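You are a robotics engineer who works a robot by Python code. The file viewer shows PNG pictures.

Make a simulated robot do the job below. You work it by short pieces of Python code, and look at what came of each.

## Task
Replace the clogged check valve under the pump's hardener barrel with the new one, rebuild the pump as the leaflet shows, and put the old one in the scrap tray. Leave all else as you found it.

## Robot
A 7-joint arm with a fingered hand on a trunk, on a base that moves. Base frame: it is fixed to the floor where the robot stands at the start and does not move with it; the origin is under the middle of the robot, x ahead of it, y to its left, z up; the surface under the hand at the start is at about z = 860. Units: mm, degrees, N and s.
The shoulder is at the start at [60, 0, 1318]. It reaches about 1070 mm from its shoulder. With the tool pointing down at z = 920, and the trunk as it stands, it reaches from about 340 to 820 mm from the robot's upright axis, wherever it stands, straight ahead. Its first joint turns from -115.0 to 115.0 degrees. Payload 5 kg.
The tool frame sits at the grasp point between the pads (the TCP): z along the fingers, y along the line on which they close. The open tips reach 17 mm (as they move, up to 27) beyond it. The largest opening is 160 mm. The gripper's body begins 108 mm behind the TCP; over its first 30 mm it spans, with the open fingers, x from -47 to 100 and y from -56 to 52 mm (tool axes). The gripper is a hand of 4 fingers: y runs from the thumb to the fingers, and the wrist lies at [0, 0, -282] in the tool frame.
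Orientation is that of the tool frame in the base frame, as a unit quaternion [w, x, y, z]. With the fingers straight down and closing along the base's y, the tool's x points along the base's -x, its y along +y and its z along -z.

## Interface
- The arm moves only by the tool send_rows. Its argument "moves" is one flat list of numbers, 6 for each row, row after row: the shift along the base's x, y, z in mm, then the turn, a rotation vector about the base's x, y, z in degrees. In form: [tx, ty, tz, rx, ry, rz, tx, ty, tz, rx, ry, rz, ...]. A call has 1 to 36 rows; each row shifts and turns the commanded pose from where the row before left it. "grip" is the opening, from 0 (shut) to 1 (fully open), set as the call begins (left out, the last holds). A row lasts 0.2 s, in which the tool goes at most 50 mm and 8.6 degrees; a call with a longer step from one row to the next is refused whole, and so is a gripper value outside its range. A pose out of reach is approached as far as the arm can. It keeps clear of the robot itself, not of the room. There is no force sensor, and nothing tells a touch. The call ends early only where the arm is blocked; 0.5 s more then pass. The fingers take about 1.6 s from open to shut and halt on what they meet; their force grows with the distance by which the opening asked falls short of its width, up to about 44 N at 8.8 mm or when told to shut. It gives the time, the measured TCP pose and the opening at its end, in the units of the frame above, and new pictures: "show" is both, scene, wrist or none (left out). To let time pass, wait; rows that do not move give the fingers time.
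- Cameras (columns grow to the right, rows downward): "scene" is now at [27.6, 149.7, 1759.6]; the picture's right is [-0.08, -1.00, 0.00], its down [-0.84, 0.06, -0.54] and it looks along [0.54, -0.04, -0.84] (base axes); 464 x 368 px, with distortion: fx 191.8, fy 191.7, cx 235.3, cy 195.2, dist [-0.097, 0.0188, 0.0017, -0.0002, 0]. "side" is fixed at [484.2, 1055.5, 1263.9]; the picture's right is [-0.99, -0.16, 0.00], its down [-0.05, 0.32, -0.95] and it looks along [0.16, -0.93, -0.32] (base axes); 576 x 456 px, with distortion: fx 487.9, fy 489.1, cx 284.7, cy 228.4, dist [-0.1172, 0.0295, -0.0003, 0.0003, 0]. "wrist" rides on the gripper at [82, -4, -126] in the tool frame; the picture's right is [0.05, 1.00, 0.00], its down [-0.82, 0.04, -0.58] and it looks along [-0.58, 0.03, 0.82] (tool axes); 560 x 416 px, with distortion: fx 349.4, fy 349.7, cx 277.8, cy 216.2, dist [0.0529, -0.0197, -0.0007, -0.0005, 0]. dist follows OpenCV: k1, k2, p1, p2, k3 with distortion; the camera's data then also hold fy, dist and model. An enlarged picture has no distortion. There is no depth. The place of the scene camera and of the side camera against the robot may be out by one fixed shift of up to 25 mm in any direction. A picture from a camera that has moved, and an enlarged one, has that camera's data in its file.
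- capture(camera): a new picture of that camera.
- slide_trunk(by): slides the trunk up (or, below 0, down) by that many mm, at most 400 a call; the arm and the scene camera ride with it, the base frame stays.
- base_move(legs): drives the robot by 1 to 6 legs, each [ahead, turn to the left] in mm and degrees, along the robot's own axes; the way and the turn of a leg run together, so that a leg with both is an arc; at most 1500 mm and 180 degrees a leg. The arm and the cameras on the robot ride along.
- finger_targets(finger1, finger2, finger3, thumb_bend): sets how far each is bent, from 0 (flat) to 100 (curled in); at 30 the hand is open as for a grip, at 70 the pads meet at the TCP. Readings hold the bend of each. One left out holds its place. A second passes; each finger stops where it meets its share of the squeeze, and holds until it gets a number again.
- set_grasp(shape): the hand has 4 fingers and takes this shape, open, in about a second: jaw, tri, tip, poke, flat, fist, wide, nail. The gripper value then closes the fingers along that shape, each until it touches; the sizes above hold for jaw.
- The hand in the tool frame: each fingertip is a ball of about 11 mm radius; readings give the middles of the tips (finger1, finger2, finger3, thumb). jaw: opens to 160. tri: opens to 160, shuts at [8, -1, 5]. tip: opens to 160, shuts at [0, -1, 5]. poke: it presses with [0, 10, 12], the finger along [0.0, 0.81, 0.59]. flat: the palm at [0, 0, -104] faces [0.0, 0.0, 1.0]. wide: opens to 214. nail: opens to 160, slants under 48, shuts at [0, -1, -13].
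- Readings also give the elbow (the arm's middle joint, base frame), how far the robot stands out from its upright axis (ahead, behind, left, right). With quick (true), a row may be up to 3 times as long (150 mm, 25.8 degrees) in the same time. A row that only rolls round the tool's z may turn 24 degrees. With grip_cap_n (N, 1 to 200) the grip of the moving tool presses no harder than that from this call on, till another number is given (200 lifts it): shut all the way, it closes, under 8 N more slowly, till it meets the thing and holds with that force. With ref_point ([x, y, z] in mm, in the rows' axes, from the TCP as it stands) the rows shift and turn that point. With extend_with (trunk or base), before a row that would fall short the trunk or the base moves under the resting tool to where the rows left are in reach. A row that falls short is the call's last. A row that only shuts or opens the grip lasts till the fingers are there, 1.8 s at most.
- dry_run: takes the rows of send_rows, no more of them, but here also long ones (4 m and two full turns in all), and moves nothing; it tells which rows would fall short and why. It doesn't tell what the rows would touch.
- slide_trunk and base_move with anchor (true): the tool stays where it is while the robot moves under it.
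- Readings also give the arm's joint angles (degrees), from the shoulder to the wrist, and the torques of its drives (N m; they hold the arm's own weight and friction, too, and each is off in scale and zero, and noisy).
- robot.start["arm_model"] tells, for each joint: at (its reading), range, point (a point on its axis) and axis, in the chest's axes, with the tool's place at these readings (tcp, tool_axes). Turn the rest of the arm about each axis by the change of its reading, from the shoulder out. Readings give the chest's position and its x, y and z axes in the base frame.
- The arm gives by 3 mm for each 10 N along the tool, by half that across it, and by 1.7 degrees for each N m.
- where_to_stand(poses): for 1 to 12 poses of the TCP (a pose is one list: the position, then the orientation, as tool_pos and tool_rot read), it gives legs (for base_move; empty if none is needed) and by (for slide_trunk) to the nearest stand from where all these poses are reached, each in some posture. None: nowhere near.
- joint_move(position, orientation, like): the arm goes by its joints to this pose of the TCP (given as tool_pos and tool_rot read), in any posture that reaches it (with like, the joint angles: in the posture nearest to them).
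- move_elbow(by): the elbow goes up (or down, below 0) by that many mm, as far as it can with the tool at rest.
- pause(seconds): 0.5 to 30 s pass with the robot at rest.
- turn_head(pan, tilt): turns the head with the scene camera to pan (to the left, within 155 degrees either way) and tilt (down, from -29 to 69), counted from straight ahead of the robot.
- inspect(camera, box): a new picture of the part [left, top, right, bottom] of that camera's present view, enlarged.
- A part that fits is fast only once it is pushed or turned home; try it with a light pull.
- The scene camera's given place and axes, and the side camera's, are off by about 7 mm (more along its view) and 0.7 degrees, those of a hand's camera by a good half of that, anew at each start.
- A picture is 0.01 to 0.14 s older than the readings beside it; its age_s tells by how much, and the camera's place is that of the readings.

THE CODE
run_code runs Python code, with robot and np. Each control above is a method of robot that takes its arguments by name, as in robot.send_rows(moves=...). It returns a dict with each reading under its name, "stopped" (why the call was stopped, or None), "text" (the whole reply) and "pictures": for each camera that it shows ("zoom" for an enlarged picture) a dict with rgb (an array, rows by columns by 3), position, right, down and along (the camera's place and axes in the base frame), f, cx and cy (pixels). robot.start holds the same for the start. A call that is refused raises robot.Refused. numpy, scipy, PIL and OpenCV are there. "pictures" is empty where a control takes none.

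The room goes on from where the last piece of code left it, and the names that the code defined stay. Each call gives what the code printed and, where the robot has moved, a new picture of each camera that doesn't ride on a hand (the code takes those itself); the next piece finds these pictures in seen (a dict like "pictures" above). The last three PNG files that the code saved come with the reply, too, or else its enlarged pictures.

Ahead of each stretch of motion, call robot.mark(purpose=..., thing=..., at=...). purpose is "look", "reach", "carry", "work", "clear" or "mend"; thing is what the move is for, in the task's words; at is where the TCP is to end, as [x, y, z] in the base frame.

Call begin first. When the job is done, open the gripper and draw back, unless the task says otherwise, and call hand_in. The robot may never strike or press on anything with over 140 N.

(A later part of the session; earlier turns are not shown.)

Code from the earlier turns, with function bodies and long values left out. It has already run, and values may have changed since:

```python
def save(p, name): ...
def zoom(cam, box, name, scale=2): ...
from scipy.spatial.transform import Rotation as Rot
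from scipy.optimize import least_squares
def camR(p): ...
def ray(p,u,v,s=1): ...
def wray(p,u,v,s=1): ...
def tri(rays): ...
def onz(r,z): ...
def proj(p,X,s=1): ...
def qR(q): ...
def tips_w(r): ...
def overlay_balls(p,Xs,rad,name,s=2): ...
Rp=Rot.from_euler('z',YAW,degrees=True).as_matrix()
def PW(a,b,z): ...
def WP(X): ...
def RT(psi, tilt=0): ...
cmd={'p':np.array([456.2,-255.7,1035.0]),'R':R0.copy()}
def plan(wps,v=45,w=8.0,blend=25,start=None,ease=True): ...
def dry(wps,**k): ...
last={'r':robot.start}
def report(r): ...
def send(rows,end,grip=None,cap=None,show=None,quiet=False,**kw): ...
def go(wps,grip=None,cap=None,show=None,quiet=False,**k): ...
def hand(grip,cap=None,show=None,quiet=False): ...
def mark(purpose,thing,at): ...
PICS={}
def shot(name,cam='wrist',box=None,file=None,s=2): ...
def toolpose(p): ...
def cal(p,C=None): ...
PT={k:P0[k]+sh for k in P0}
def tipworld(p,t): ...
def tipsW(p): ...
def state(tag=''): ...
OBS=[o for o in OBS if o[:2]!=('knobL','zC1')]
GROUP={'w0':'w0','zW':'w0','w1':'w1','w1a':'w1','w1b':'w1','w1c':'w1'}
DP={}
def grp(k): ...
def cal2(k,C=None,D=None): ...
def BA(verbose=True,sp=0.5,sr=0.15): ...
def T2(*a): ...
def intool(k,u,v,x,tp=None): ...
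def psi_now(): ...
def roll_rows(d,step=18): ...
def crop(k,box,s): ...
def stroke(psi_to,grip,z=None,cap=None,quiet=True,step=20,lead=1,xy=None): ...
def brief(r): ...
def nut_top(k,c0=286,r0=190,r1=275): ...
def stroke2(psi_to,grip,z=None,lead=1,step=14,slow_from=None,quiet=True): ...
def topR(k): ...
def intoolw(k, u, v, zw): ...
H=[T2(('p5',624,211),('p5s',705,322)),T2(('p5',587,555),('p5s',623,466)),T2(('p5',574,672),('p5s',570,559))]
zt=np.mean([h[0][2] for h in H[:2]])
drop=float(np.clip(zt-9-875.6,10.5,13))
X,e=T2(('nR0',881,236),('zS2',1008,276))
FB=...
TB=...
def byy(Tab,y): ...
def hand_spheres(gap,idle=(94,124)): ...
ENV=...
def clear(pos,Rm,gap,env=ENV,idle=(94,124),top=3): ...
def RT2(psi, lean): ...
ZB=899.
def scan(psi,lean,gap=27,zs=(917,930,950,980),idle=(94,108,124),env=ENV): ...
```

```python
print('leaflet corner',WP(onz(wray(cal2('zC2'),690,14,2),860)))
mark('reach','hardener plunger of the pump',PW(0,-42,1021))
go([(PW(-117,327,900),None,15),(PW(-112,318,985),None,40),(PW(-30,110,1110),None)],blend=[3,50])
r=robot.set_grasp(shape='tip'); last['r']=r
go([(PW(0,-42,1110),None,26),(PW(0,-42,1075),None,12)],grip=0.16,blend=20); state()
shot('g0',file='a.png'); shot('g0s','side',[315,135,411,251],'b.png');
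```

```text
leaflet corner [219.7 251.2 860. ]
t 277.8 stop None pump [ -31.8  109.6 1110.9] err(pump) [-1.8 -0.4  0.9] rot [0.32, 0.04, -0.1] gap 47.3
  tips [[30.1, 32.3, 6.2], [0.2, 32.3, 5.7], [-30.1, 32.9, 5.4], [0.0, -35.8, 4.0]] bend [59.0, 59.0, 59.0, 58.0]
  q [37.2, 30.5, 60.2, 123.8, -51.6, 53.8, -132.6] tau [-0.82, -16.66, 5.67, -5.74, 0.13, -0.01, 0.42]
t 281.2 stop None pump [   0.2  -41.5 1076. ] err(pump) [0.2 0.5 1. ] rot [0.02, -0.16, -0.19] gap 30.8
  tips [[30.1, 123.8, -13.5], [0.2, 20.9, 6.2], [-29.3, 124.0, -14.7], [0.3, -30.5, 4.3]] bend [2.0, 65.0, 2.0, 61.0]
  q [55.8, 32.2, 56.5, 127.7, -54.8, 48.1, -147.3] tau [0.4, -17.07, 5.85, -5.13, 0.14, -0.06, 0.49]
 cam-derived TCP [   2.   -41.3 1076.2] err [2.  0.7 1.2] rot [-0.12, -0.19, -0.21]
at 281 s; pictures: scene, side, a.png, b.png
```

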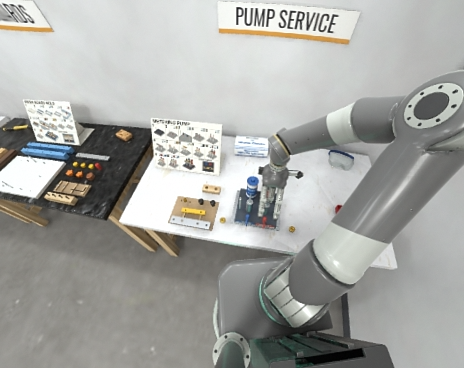

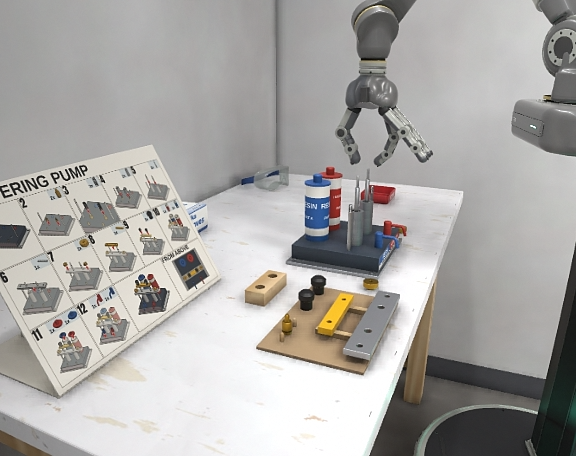

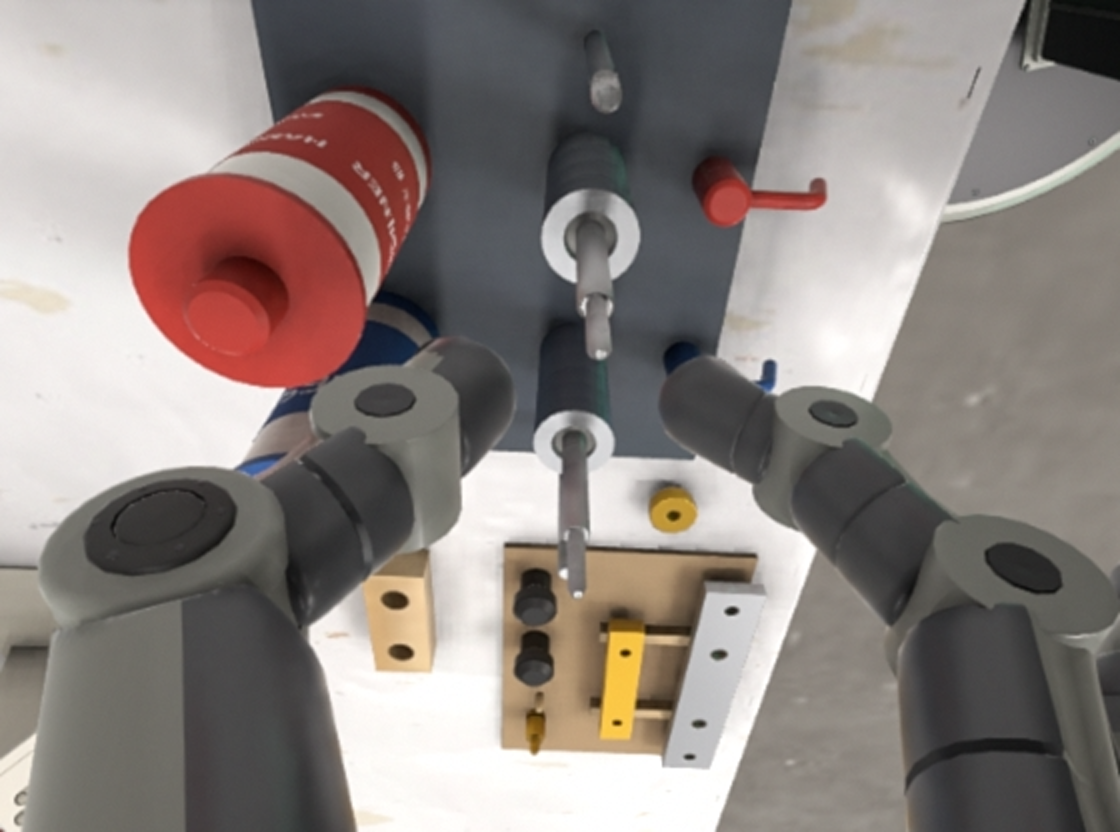

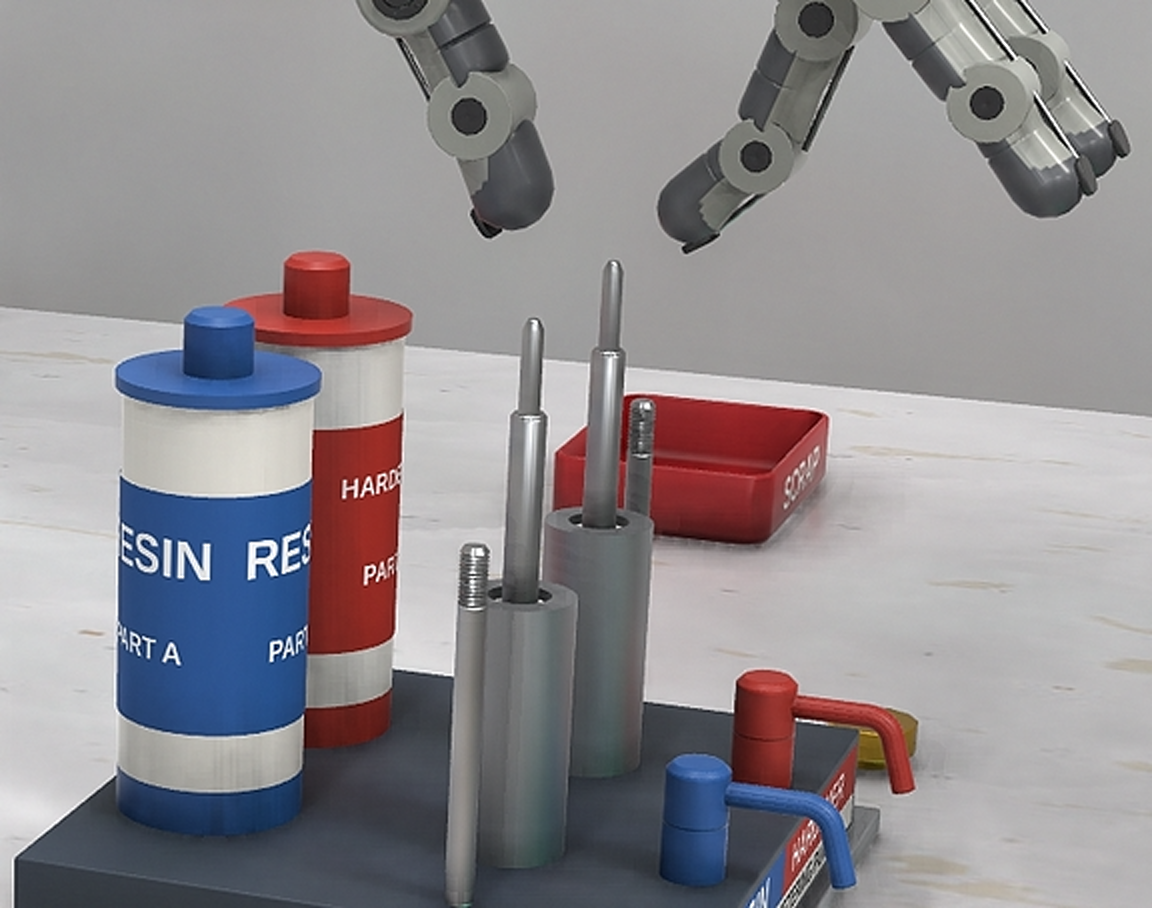

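```python
OBS+=[('spR','g0',728,205),('lidR','g0',226,318),('nutR','g0',605,97),('holeL','g0',400,652),('holeR','g0',395,600),('matBR','g0',504,547),('matBL','g0',502,747),('valve','g0',534,751),
('nutR','nr0',594,331),('spR','nr0',806,197),('spB','nr0',962,343),('lidR','nr0',514,725),('boltBR','nr0',378,340),
('nutR','nr1',469,470),('spR','nr1',1022,70),('nutR','nR0',470,467),('boltFR','nR0',838,80),('spR','nR0',565,592),
('nutL','n1',459,470),('nutL','n5',469,483),('nutL','n7',466,484),('nutL','t1',591,305),('spB','t1',769,79),('lidB','t1',92,138),('matBR','t1',499,404),('matBL','t1',498,680),
('nutL','n3s',582,559),('nutR','nR0s',440,583),('nutL','g0s',475,546),('nutR','g0s',643,402),('lidR','g0s',317,258),('lidB','g0s',219,314),('spB','g0s',698,763),('spR','g0s',767,678)]
BA()
for k in PT: print(k,WP(PT[k]))
for nm_,a,b in [('pinR',(599,354),(613,262)),('barR',(591,236),(599,520)),('barL',(574,441),(520,594)),('pinL',(577,594),(534,320)),('shR',(596,307),(608,350))]:
    X,e=T2(('g0',*a),('g0s',*b)); print(nm_,WP(X),e)
```

```text
{'wrist': [0.04, -8.39, 5.04, 0.5, -0.34, 0.03], 'scene': [-0.58, -9.34, 16.99, 0.08, 0.37, -0.19], 'side': [-3.02, -9.37, 10.56, -0.15, 0.03, -0.14]} cost 43.7
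sd [0.5, 0.44, 0.61, 0.13, 0.12, 0.13]
g0 [-0.67, 0.3, 0.37] [0.1, 0.05, 0.02]
k1 [-0.83, 0.4, 0.17] [0.02, 0.03, 0.05]
m1 [0.37, -0.03, -0.3] [-0.09, -0.03, 0.03]
n1 [0.1, -0.29, -0.18] [-0.0, -0.0, -0.0]
n5 [-1.08, -0.3, -0.33] [-0.0, 0.0, 0.0]
n7 [-0.41, -0.41, 0.02] [-0.0, 0.0, 0.0]
nR0 [0.92, 0.1, -0.03] [0.05, 0.06, -0.08]
nr0 [0.84, -0.13, 0.06] [0.01, -0.07, -0.12]
nr1 [-0.43, -0.17, -0.23] [-0.12, -0.02, 0.07]
t1 [0.15, 1.39, 0.49] [0.04, -0.06, 0.03]
w0 [-0.15, 0.66, 0.07] [0.22, 0.09, -0.03]
w1 [0.9, -0.37, -0.08] [-0.13, -0.07, 0.02]
('knobR', 'zC1', [-0.05, -1.04])
('lidB', 'zC1', [1.17, 0.06])
('railL_F', 'zC2', [-0.2, -0.69])
('holeL', 'g0', [0.54, -0.45])
('valve', 'g0', [-0.23, 1.18])
('spB', 'nr0', [-0.5, 0.72])
nutL [   0.6   87.6 1000.1]
nutR [   0.2  -87.9 1000. ]
knobL [   0.4   42.  1070.8]
knobR [   0.2  -42.  1070.6]
lidB [  90.4   40.8 1045. ]
lidR [  89.8  -42.4 1045. ]
spB [-52.1  41.8 932.7]
spR [-52.6 -41.6 932.7]
boltFL [-59.7 114.3 872.1]
plFL [-18.7 103.8 984.2]
plFR [ -19.4 -104.5  984.3]
ykFL [ -10.6   63.  1036.4]
ykBL [  12.    63.1 1037.1]
ykFR [ -11.4  -63.5 1037.4]
matBL [ 35.6 447.6 865.4]
matFL [-132.9  448.1  865.5]
matFR [-133.4  208.8  865.5]
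matBR [ 35.  209.3 865.6]
holeL [105.6 295.3 886. ]
holeR [105.3 241.9 886. ]
valve [  8.5 393.2 900.1]
pegL [  6.4 417.7 880.3]
pegR [  5.9 368.3 880.4]
railL_B [-34.4 374.1 876. ]
railL_F [-127.9  373.3  876. ]
railR_B [-34.4 284.1 876. ]
railR_F [-128.3  283.5  876. ]
boltFR [ -59.8 -114.2  872. ]
boltBR [ 113.4 -114.6  872. ]
pinR [   0.3  -42.  1051.5] [0.0, 0.0]
barR [  0.1 -42.4 974.4] [0.1, 0.1]
barL [  0.4  40.5 974.3] [0.1, 0.1]
pinL [   0.1   41.9 1051.6] [0.0, 0.0]
shR [   0.2  -41.8 1025.7] [0.1, 0.1]
at 281 s; pictures: none, as the robot has not moved
```

```python
go([(PW(-1.3,-42.6,1021),None)],v=22); state()
shot('g1','wrist',[200,100,440,280],'a.png')
hand(0.035,cap=200); hand(0.035)
shot('g2','wrist',[200,100,440,280],'b.png')
mark('carry','hardener plunger of the pump',PW(105,242,945))
go([(PW(-1.3,-42.6,1072),None)],v=12); state()
shot('g3s','side',[315,135,411,251],'c.png'); shot('g3');
```

```text
t 282.4 stop None pump [  -2.1  -43.4 1022.5] err(pump) [-0.8 -0.8  1.5] rot [0.02, -0.16, -0.1] gap 26.2
  tips [[30.3, 124.8, -15.8], [-0.2, 22.9, 5.9], [-30.6, 121.8, -13.4], [-0.3, -25.7, 3.5]] bend [1.0, 64.0, 2.0, 63.0]
  q [49.4, 37.5, 48.3, 128.5, -61.6, 41.6, -138.8] tau [-0.93, -18.16, 5.62, -4.09, 0.11, -0.07, 0.45]
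 cam-derived TCP [  -1.2  -44.5 1023.5] err [ 0.1 -1.9  2.5] rot [-0.07, -0.08, -0.19]
t 283.7 stop None pump [  -1.9  -43.4 1022.2] err(pump) [-0.6 -0.8  1.2] rot [0.02, -0.16, -0.19] gap 12.9
  tips [[29.5, 112.6, -6.0], [-0.4, 12.2, 4.2], [-30.0, 112.4, -3.6], [-0.6, -14.8, 1.8]] bend [13.0, 70.0, 13.0, 67.0]
  q [49.3, 37.5, 48.2, 128.4, -61.7, 41.6, -138.7] tau [-0.79, -18.73, 5.44, -4.58, 0.17, -0.02, 0.41]
t 284.5 stop None pump [  -1.8  -43.4 1022.3] err(pump) [-0.5 -0.8  1.3] rot [0.02, -0.16, -0.1] gap 11.1
  tips [[30.0, 95.9, 4.1], [-0.1, 11.3, 5.0], [-29.9, 99.1, 3.0], [0.0, -15.5, 3.2]] bend [26.0, 70.0, 23.0, 67.0]
  q [49.3, 37.5, 48.3, 128.4, -61.7, 41.6, -138.8] tau [-0.17, -19.62, 5.34, -4.15, 0.17, -0.08, 0.44]
t 286.1 stop None pump [   0.   -42.5 1073. ] err(pump) [1.3 0.1 1. ] rot [0.02, -0.16, -0.19] gap 11.2
  tips [[29.9, 93.7, 4.7], [-0.1, 11.3, 5.0], [-29.9, 94.4, 3.4], [0.0, -15.5, 3.2]] bend [27.0, 70.0, 26.0, 67.0]
  q [55.2, 32.2, 55.6, 128.0, -54.8, 47.2, -147.0] tau [-0.72, -16.16, 5.04, -5.1, 0.2, 0.08, 0.31]
 cam-derived TCP [   0.6  -43.1 1072.1] err [ 1.9 -0.5  0.1] rot [-0.07, -0.14, -0.14]
at 286 s; pictures: scene, side, a.png, b.png, c.png
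```

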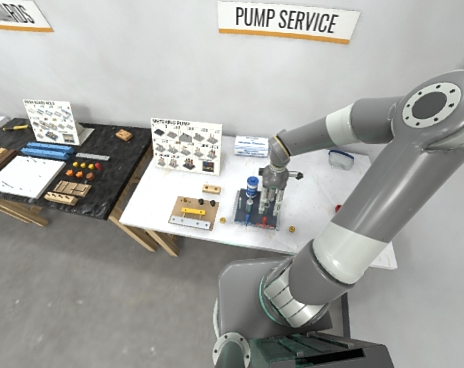

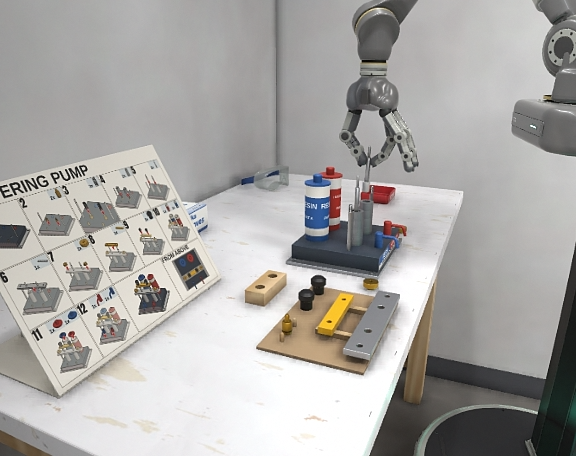

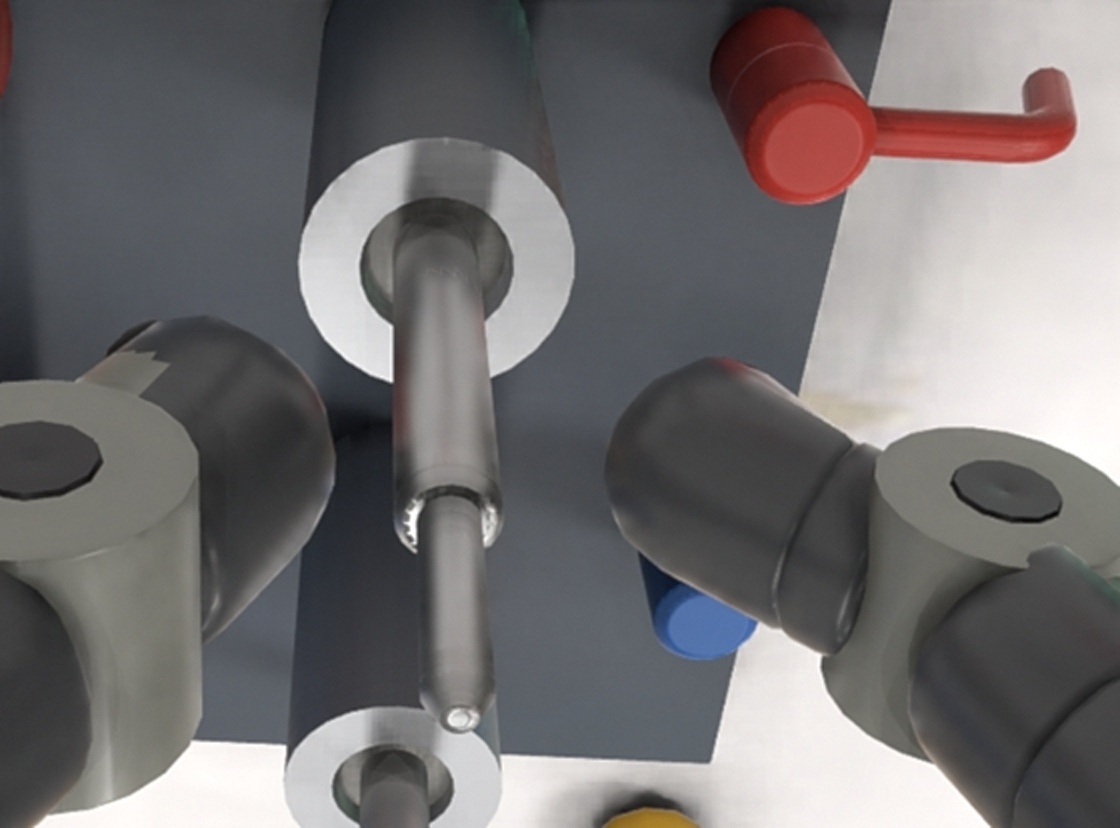

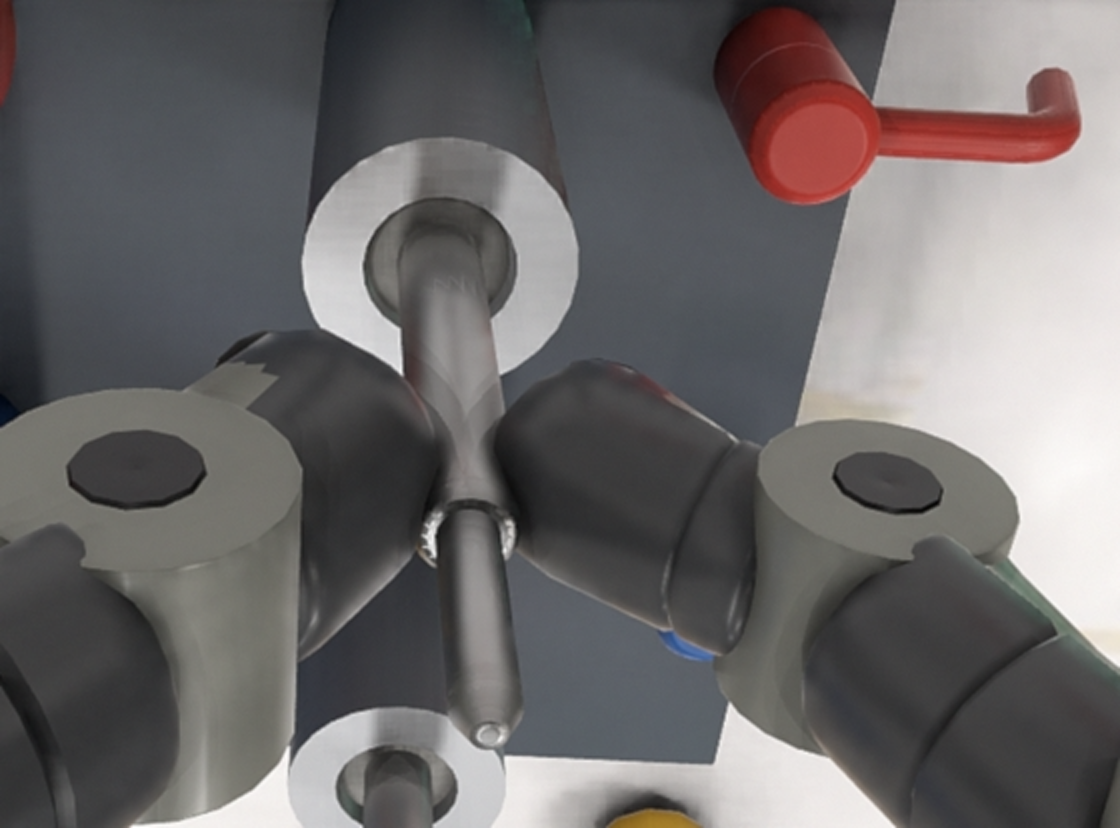

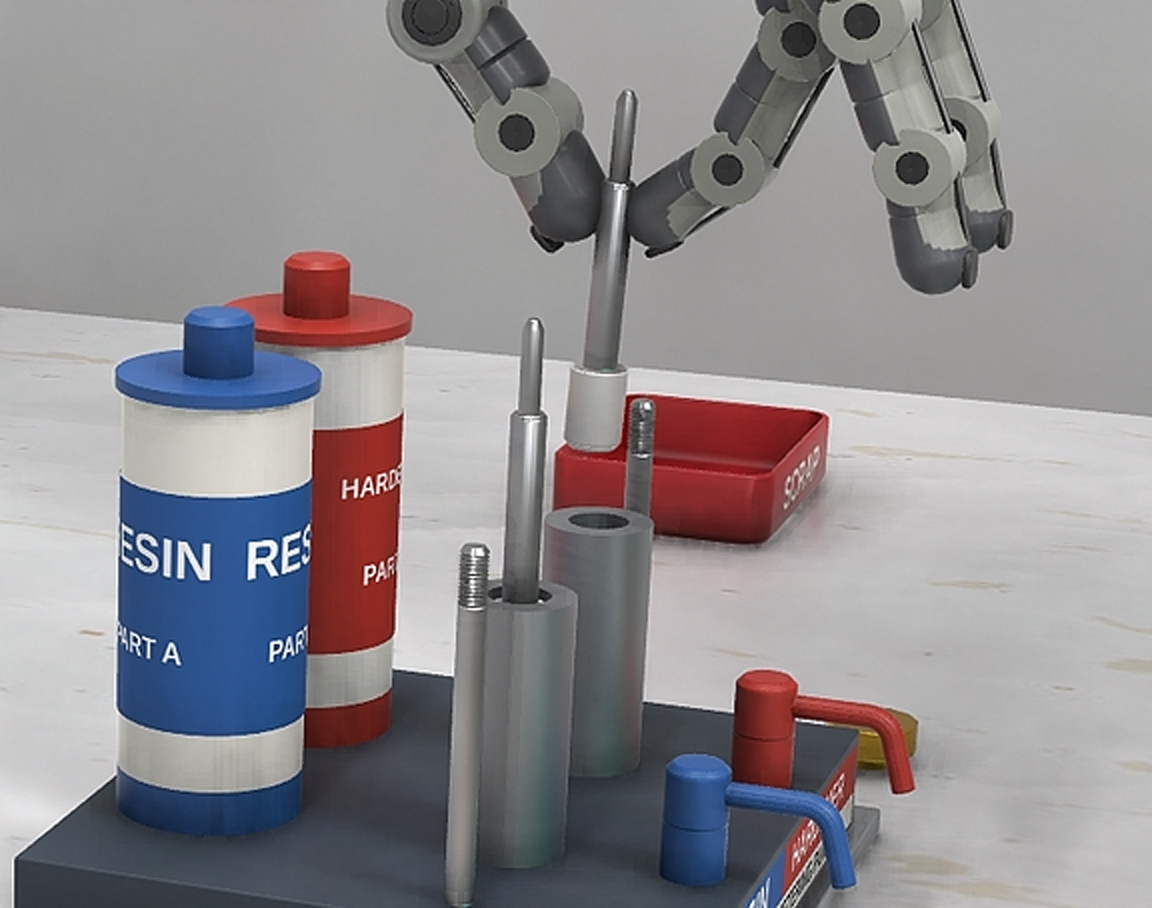

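```python
shot('g4','wrist',[220,90,400,280],'a.png'); shot('g4s','side',[330,140,410,220],'b.png'); shot('g4c','scene',[235,165,299,225],'c.png');
```

```text
at 286 s; pictures: a.png, b.png, c.png
```

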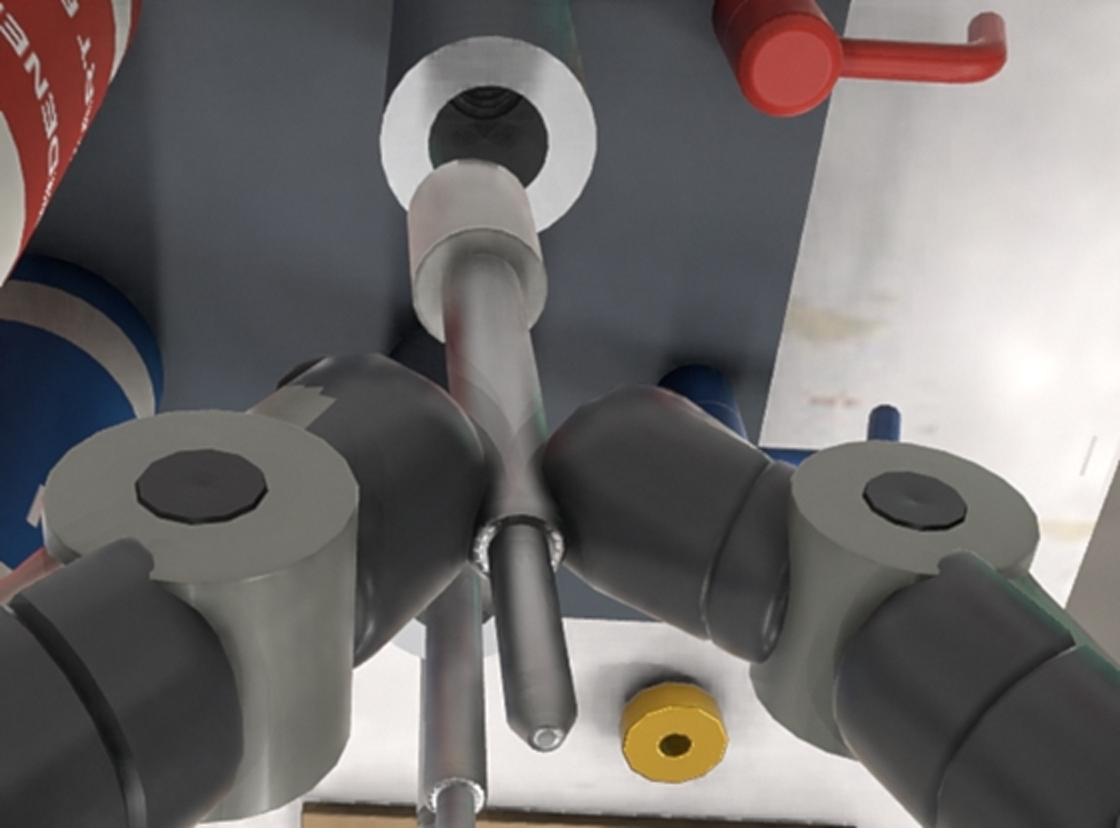

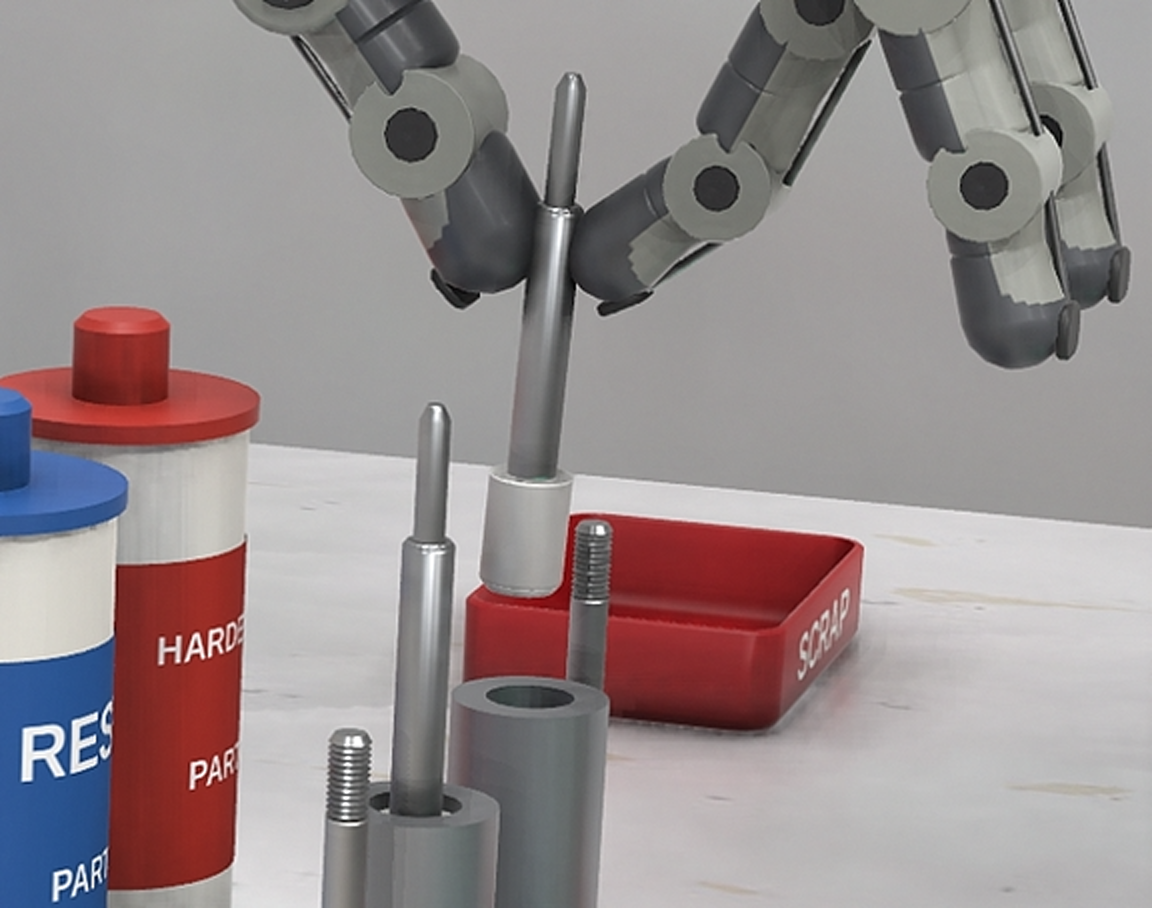

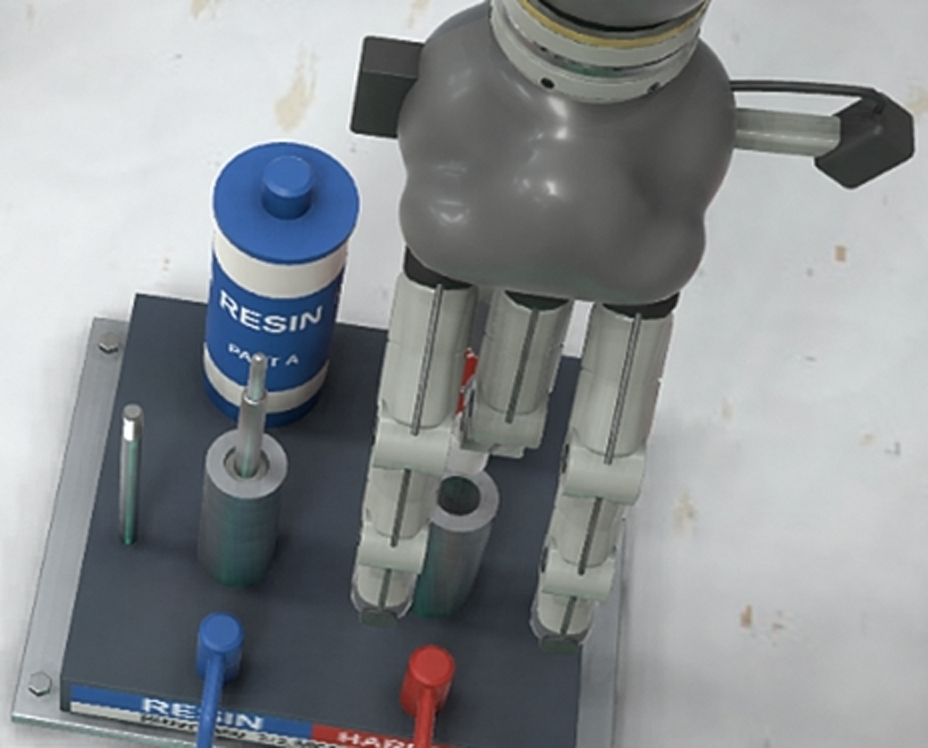

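```python
def loc(k,pts,same=(),sp=0.7,sr=0.15):
    p=PICS[k]; g=grp(k)
    for s_ in same: GROUP[s_]=g
    def res(d):
        out=[]
        for it in pts:
            n,u,v=it[:3]; kk=it[3] if len(it)>3 else k; q=cal2(kk,None,{g:d})
            X=PT[n] if isinstance(n,str) else n; c=camR(q)@(X-q['position']); out+=list((c[:2]-ray(PICS[kk],u,v,2)[:2]*c[2])/0.25)
        return np.r_[out,d[:3]/sp,d[3:]/sr]
    s=least_squares(res,np.zeros(6)); DP[g]=s.x
    print('loc',k,np.round(Rp.T@s.x[:3],2).tolist(),np.round(Rp.T@s.x[3:],2).tolist(),'res',np.round(s.fun[:-6]*0.25,2).tolist())
def tool_of(k):
    tp,Rm=toolpose(PICS[k]); d=DP.get(grp(k),np.zeros(6)); return tp+d[:3],Rot.from_rotvec(np.radians(d[3:])).as_matrix()@Rm
PT['barR0']=PW(0.1,-42.4,974.4)
loc('g4',[('barR0',489,138),('spR',790,68)])
tp,Rm=tool_of('g4'); print('tool',WP(tp))
pts=[]
for nm_,a,b in [('tip',(546,738),(571,73)),('sh',(518,551),(560,206)),('ptop',(480,287),(531,473)),('pbot',(470,212),(521,587))]:
    X,e=T2(('g4',*a),('g4s',*b)); print(nm_,WP(X),e,'tool',Rm.T@(X-tp)); pts.append(Rm.T@(X-tp))
pts=np.array(pts); ax=pts[0]-pts[2]; ax/=np.linalg.norm(ax); print('axis tool',np.round(ax,4).tolist(), np.linalg.norm(pts[0]-pts[3]))
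def upright(Rtool,ax):
    w=Rtool@ax; v=np.cross(w,[0,0,1.]); return Rot.from_rotvec(v/np.linalg.norm(v)*np.arcsin(np.linalg.norm(v))).as_matrix()@Rtool
PLG={'ax':ax,'bot':pts[0]-ax*np.linalg.norm(pts[0]-pts[3])}; print(PLG)
Ru=upright(RT(90),ax)
hR=WP(PT['holeR']); tgt=PW(hR[0],hR[1],896)-Ru@PLG['bot']; print(WP(tgt))
```

```text
loc g4 [-0.36, 0.8, 0.36] [0.09, 0.06, -0.03] res [-0.01, 0.01, 0.05, 0.1]
tool [   0.3  -42.3 1072.5]
tip [  -1.4  -40.1 1101.3] [0.0, 0.0] tool [ -2.2   1.6 -28.9]
sh [  -0.5  -40.  1075.2] [0.3, 0.3] tool [-2.4  0.8 -2.7]
ptop [   2.3  -40.8 1020.9] [0.0, 0.0] tool [-1.5 -1.9 51.6]
pbot [  3.  -40.5 997.3] [0.1, 0.1] tool [-1.8 -2.7 75.1]
axis tool [-0.0088, 0.0445, -0.999] 104.10864947491713
{'ax': array([-0.,  0., -1.]), 'bot': array([-1.3, -3. , 75.1])}
[105.6 239.9 971.2]
at 286 s; pictures: none, as the robot has not moved
```

```python
go([(PW(-1.3,-42.6,1145),None,35),(tgt+[0,0,160],Ru),(tgt,None,28)],blend=[25,50]); state()
shot('h0','wrist',[220,70,400,280],'a.png'); shot('h0s','side',[225,200,325,310],'b.png');
```

```text
t 289.6 stop None pump [105.8 241.6 972.6] err(pump) [0.2 1.7 1.4] rot [0.01, -0.19, -0.19] gap 8.7
  tips [[30.0, 93.1, 5.3], [-0.1, 11.3, 5.0], [-30.7, 92.9, 4.8], [-0.2, -15.4, 2.6]] bend [28.0, 69.0, 28.0, 68.0]
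  q [10.4, 62.9, 44.1, 85.2, -64.8, 63.0, -134.4] tau [0.1, -31.23, 8.67, -5.51, 0.28, 0.01, 0.36]
 cam-derived TCP [105.4 239.6 972.2] err [-0.2 -0.3  1.1] rot [-0.05, -0.12, -0.22]
at 290 s; pictures: scene, side, a.png, b.png
```

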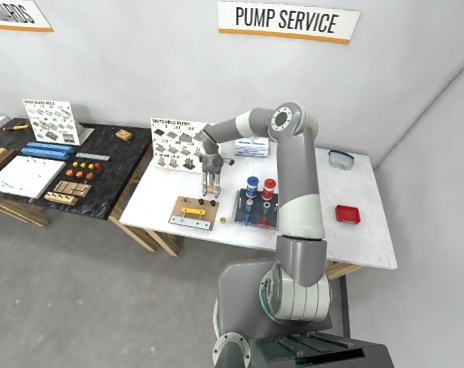

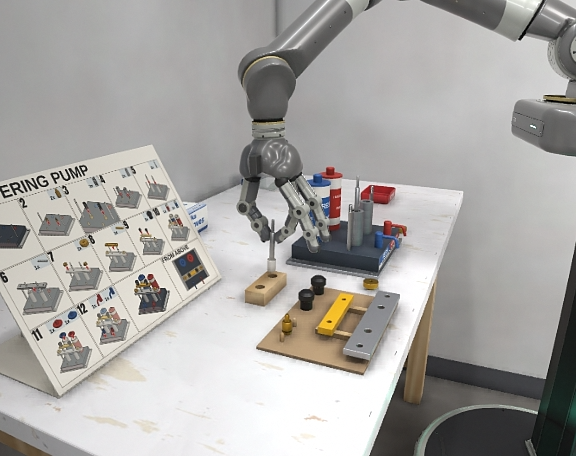

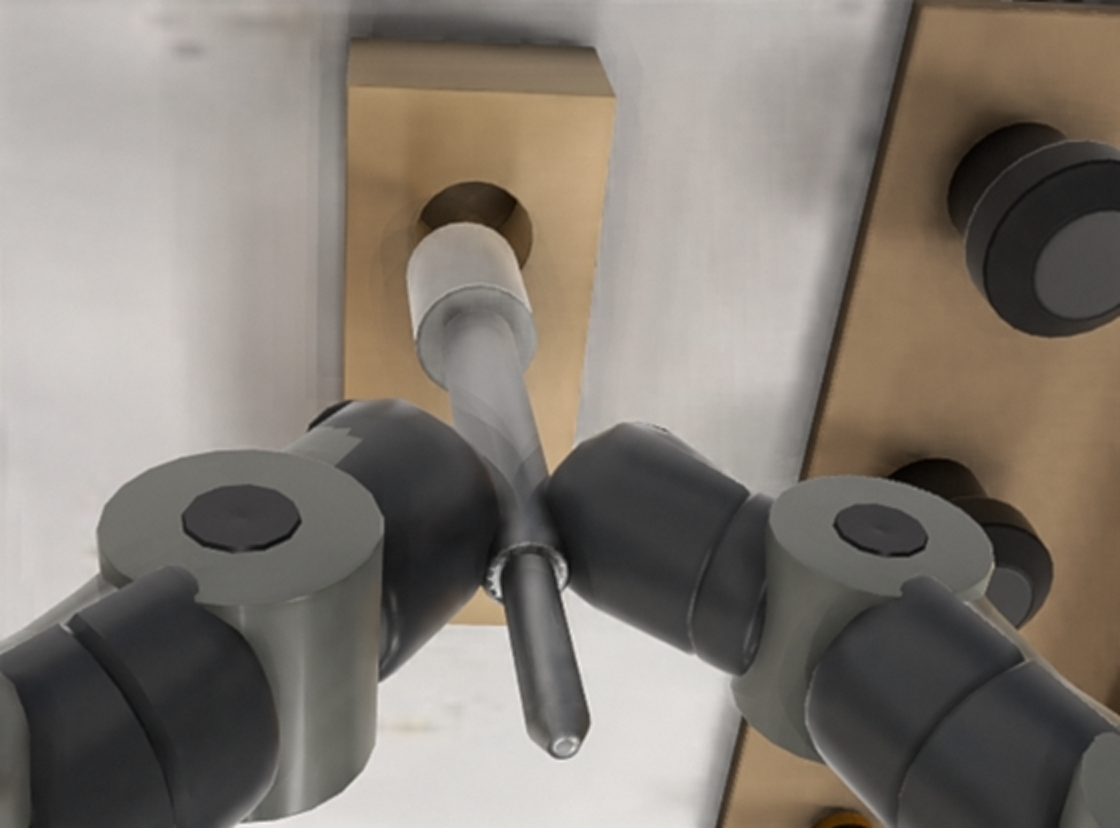

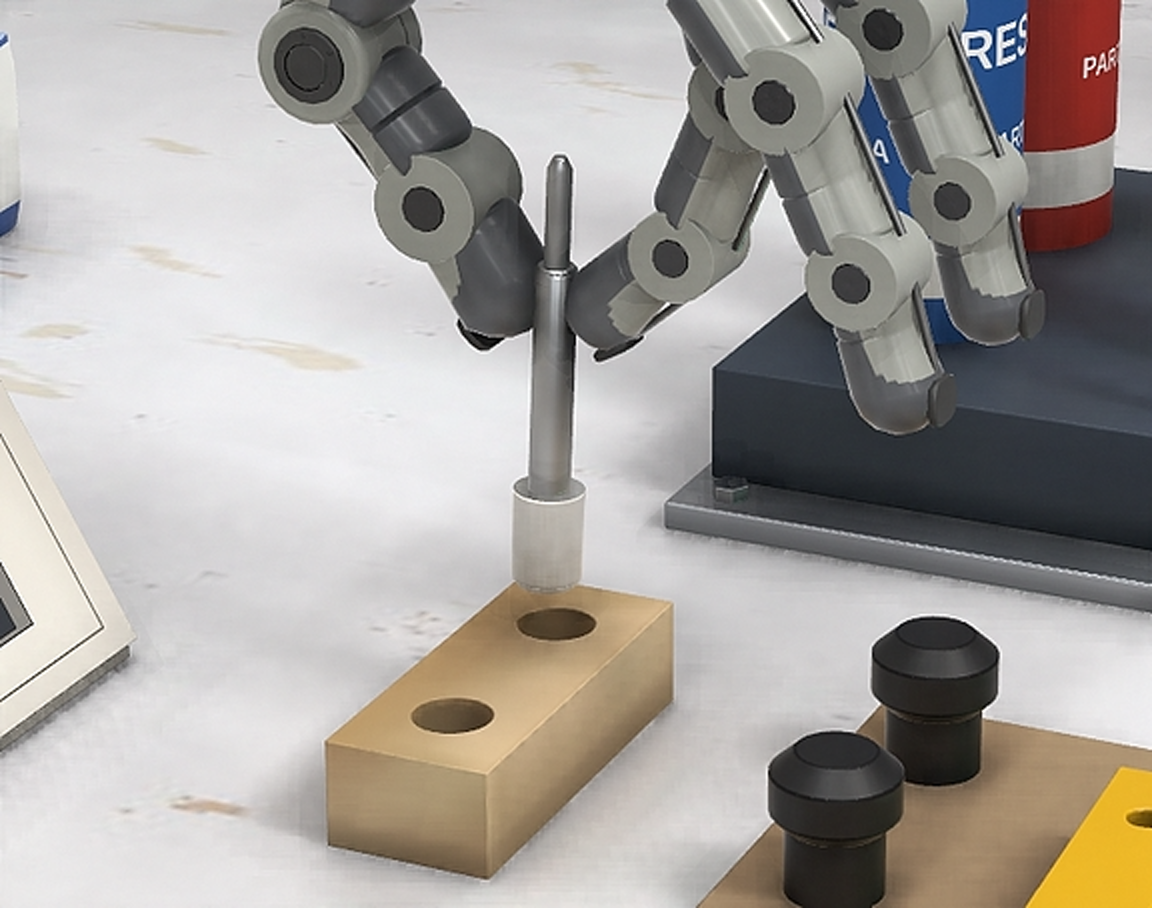

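```python
def ell_center(k,pts,z,r0=8):
    # centre of a level circle at height z from rim pixels
    Q=np.array([onz(wray(cal2(k),u,v,2),z)[:2] for u,v in pts])
    s=least_squares(lambda x:np.hypot(*(Q-x[:2]).T)-x[2],np.r_[Q.mean(0),r0]); return np.r_[s.x[:2],z],s.x[2]
c,rr=ell_center('h0',[(419,225),(476,181),(533,237),(517,198),(440,192)],886); print('hole',WP(c),rr)
loc('h0',[('holeR',*proj(cal2('h0'),c,2)[0])])
print(WP(onz(wray(cal2('h0s'),556,624,2),886)), WP(PT['holeR']))
tp,Rm=tool_of('h0'); pts=[]
for nm_,a,b in [('tip',(564,745),(560,156)),('sh',(527,573),(556,268)),('ptop',(477,340),(549,490)),('pbot',(463,272),(547,580))]:
    X,e=T2(('h0',*a),('h0s',*b)); print(nm_,WP(X),e,'tool',Rm.T@(X-tp)); pts.append(X)
```

```text
hole [104.9 241.5 886. ] 9.056218064042637
loc h0 [0.28, 0.23, 0.07] [0.02, -0.02, -0.0] res [-0.04, 0.03]
[105.  242.2 886. ] [105.3 241.9 886. ]
tip [ 103.4  242.  1000.8] [0.2, 0.2] tool [ -2.3   3.4 -28.3]
sh [104.5 242.3 974.1] [0.2, 0.2] tool [-2.5  1.3 -1.8]
ptop [106.6 242.6 919.7] [0.2, 0.2] tool [-2.3 -3.1 52.6]
pbot [107.3 242.7 897. ] [0.3, 0.3] tool [-2.2 -4.8 75.2]
at 290 s; pictures: none, as the robot has not moved
```

```python
def align(bot,top,tgt_bot,extra=0):
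    # rigid correction of the commanded pose that puts the part upright with its lower end at tgt_bot
    w=(top-bot)/np.linalg.norm(top-bot); v=np.cross(w,[0,0,1.]); n=np.linalg.norm(v)
    dR=Rot.from_rotvec(v/max(n,1e-9)*(np.arcsin(n)+np.radians(extra))).as_matrix()
    return tgt_bot+dR@(cmd['p']-bot), dR@cmd['R']
p_,R_=align(pts[3],pts[0],PW(105.2,242.0,889),0.1)
go([(p_,R_)],v=4); state()
shot('h1','wrist',[220,70,400,280],'a.png'); shot('h1s','side',[235,240,305,300],'b.png');
```

```text
t 290.6 stop None pump [105.3 239.5 965.3] err(pump) [-1.1 -0.3  2.1] rot [0.11, -0.01, -0.27] gap 8.6
  tips [[30.0, 95.2, 5.1], [-0.1, 11.3, 5.0], [-30.4, 94.0, 5.1], [-1.1, -16.0, 2.7]] bend [27.0, 69.0, 28.0, 68.0]
  q [10.0, 65.0, 44.0, 82.0, -63.8, 66.0, -137.9] tau [-0.61, -30.73, 8.46, -5.15, 0.33, 0.16, 0.38]
 cam-derived TCP [108.3 239.4 964. ] err [ 1.9 -0.4  0.8] rot [-0.12, 0.11, -0.17]
at 291 s; pictures: scene, side, a.png, b.png
```

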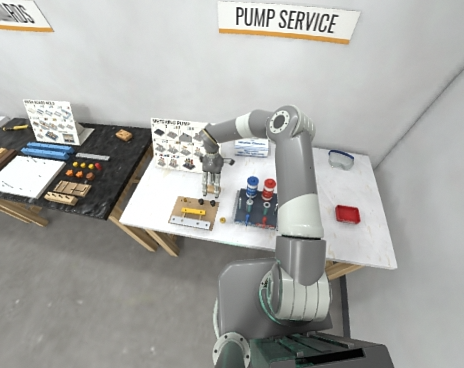

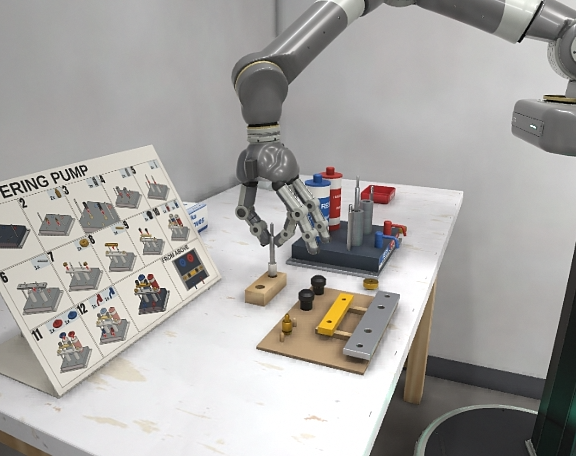

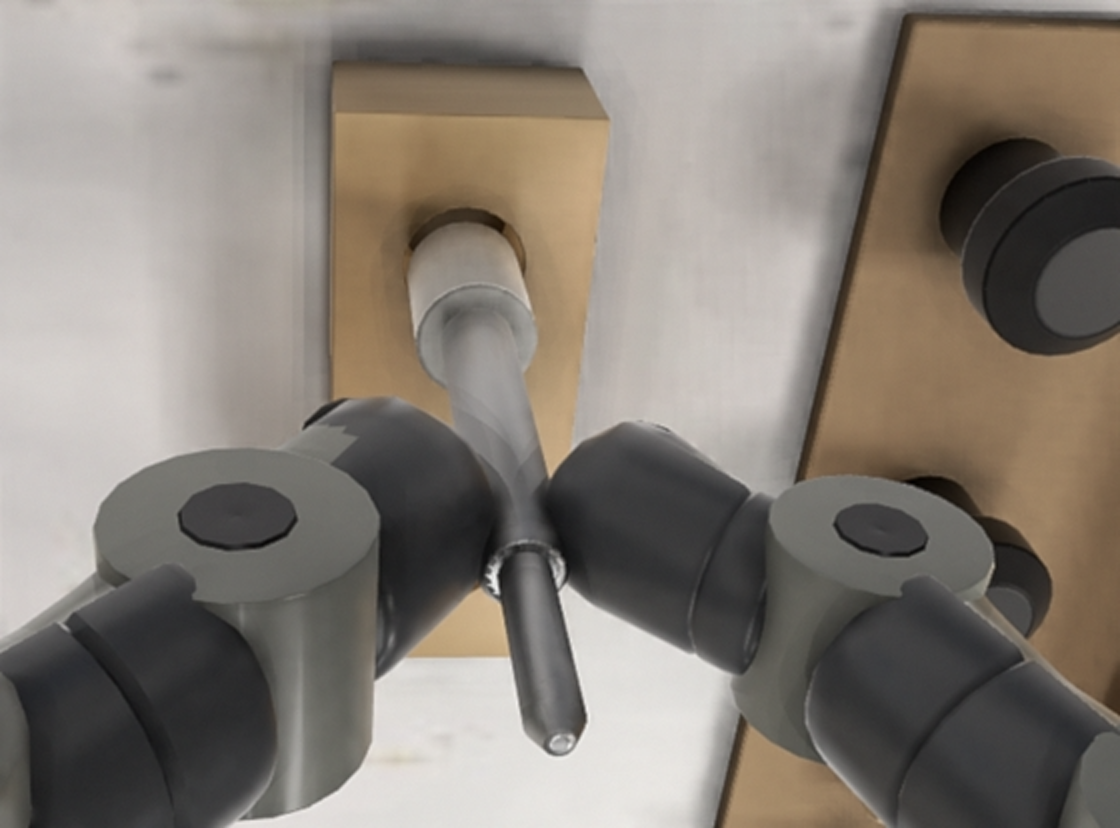

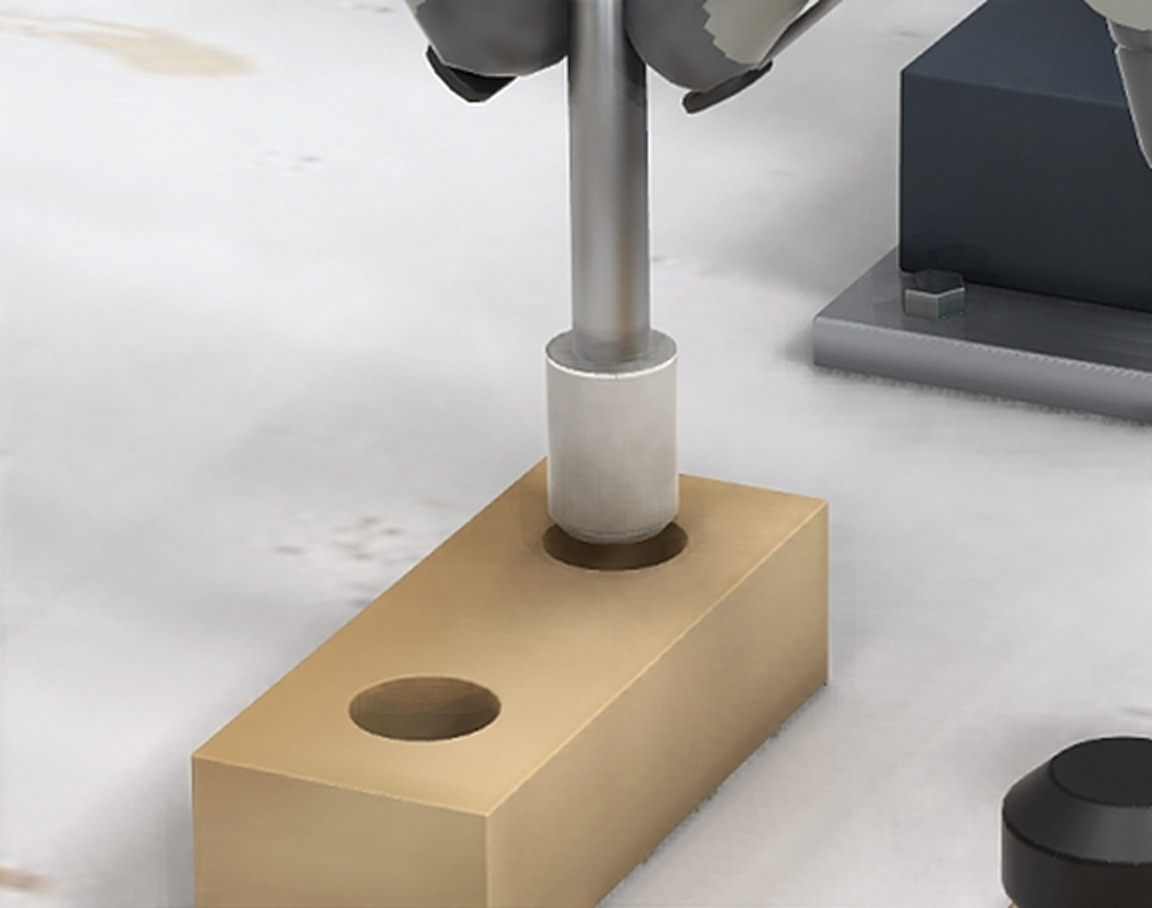

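```python
go([(cmd['p']+[0,0,-22],None)],v=5); state()
shot('h2','wrist',[220,70,400,280],'a.png'); shot('h2s','side',[235,240,305,300],'b.png');
```

```text
t 292.1 stop None pump [107.3 238.7 943.1] err(pump) [ 0.9 -1.1  1.9] rot [0.11, -0.01, -0.27] gap 8.6
  tips [[30.0, 95.2, 5.1], [-0.1, 11.3, 5.0], [-30.4, 94.0, 5.1], [-1.1, -16.0, 2.7]] bend [27.0, 69.0, 28.0, 68.0]
  q [9.4, 67.0, 42.9, 81.3, -64.2, 64.3, -137.2] tau [-0.1, -31.51, 8.15, -4.35, 0.27, 0.01, 0.37]
 cam-derived TCP [107.9 238.1 941.7] err [ 1.5 -1.7  0.5] rot [-0.16, 0.02, -0.34]
at 292 s; pictures: scene, side, a.png, b.png
```

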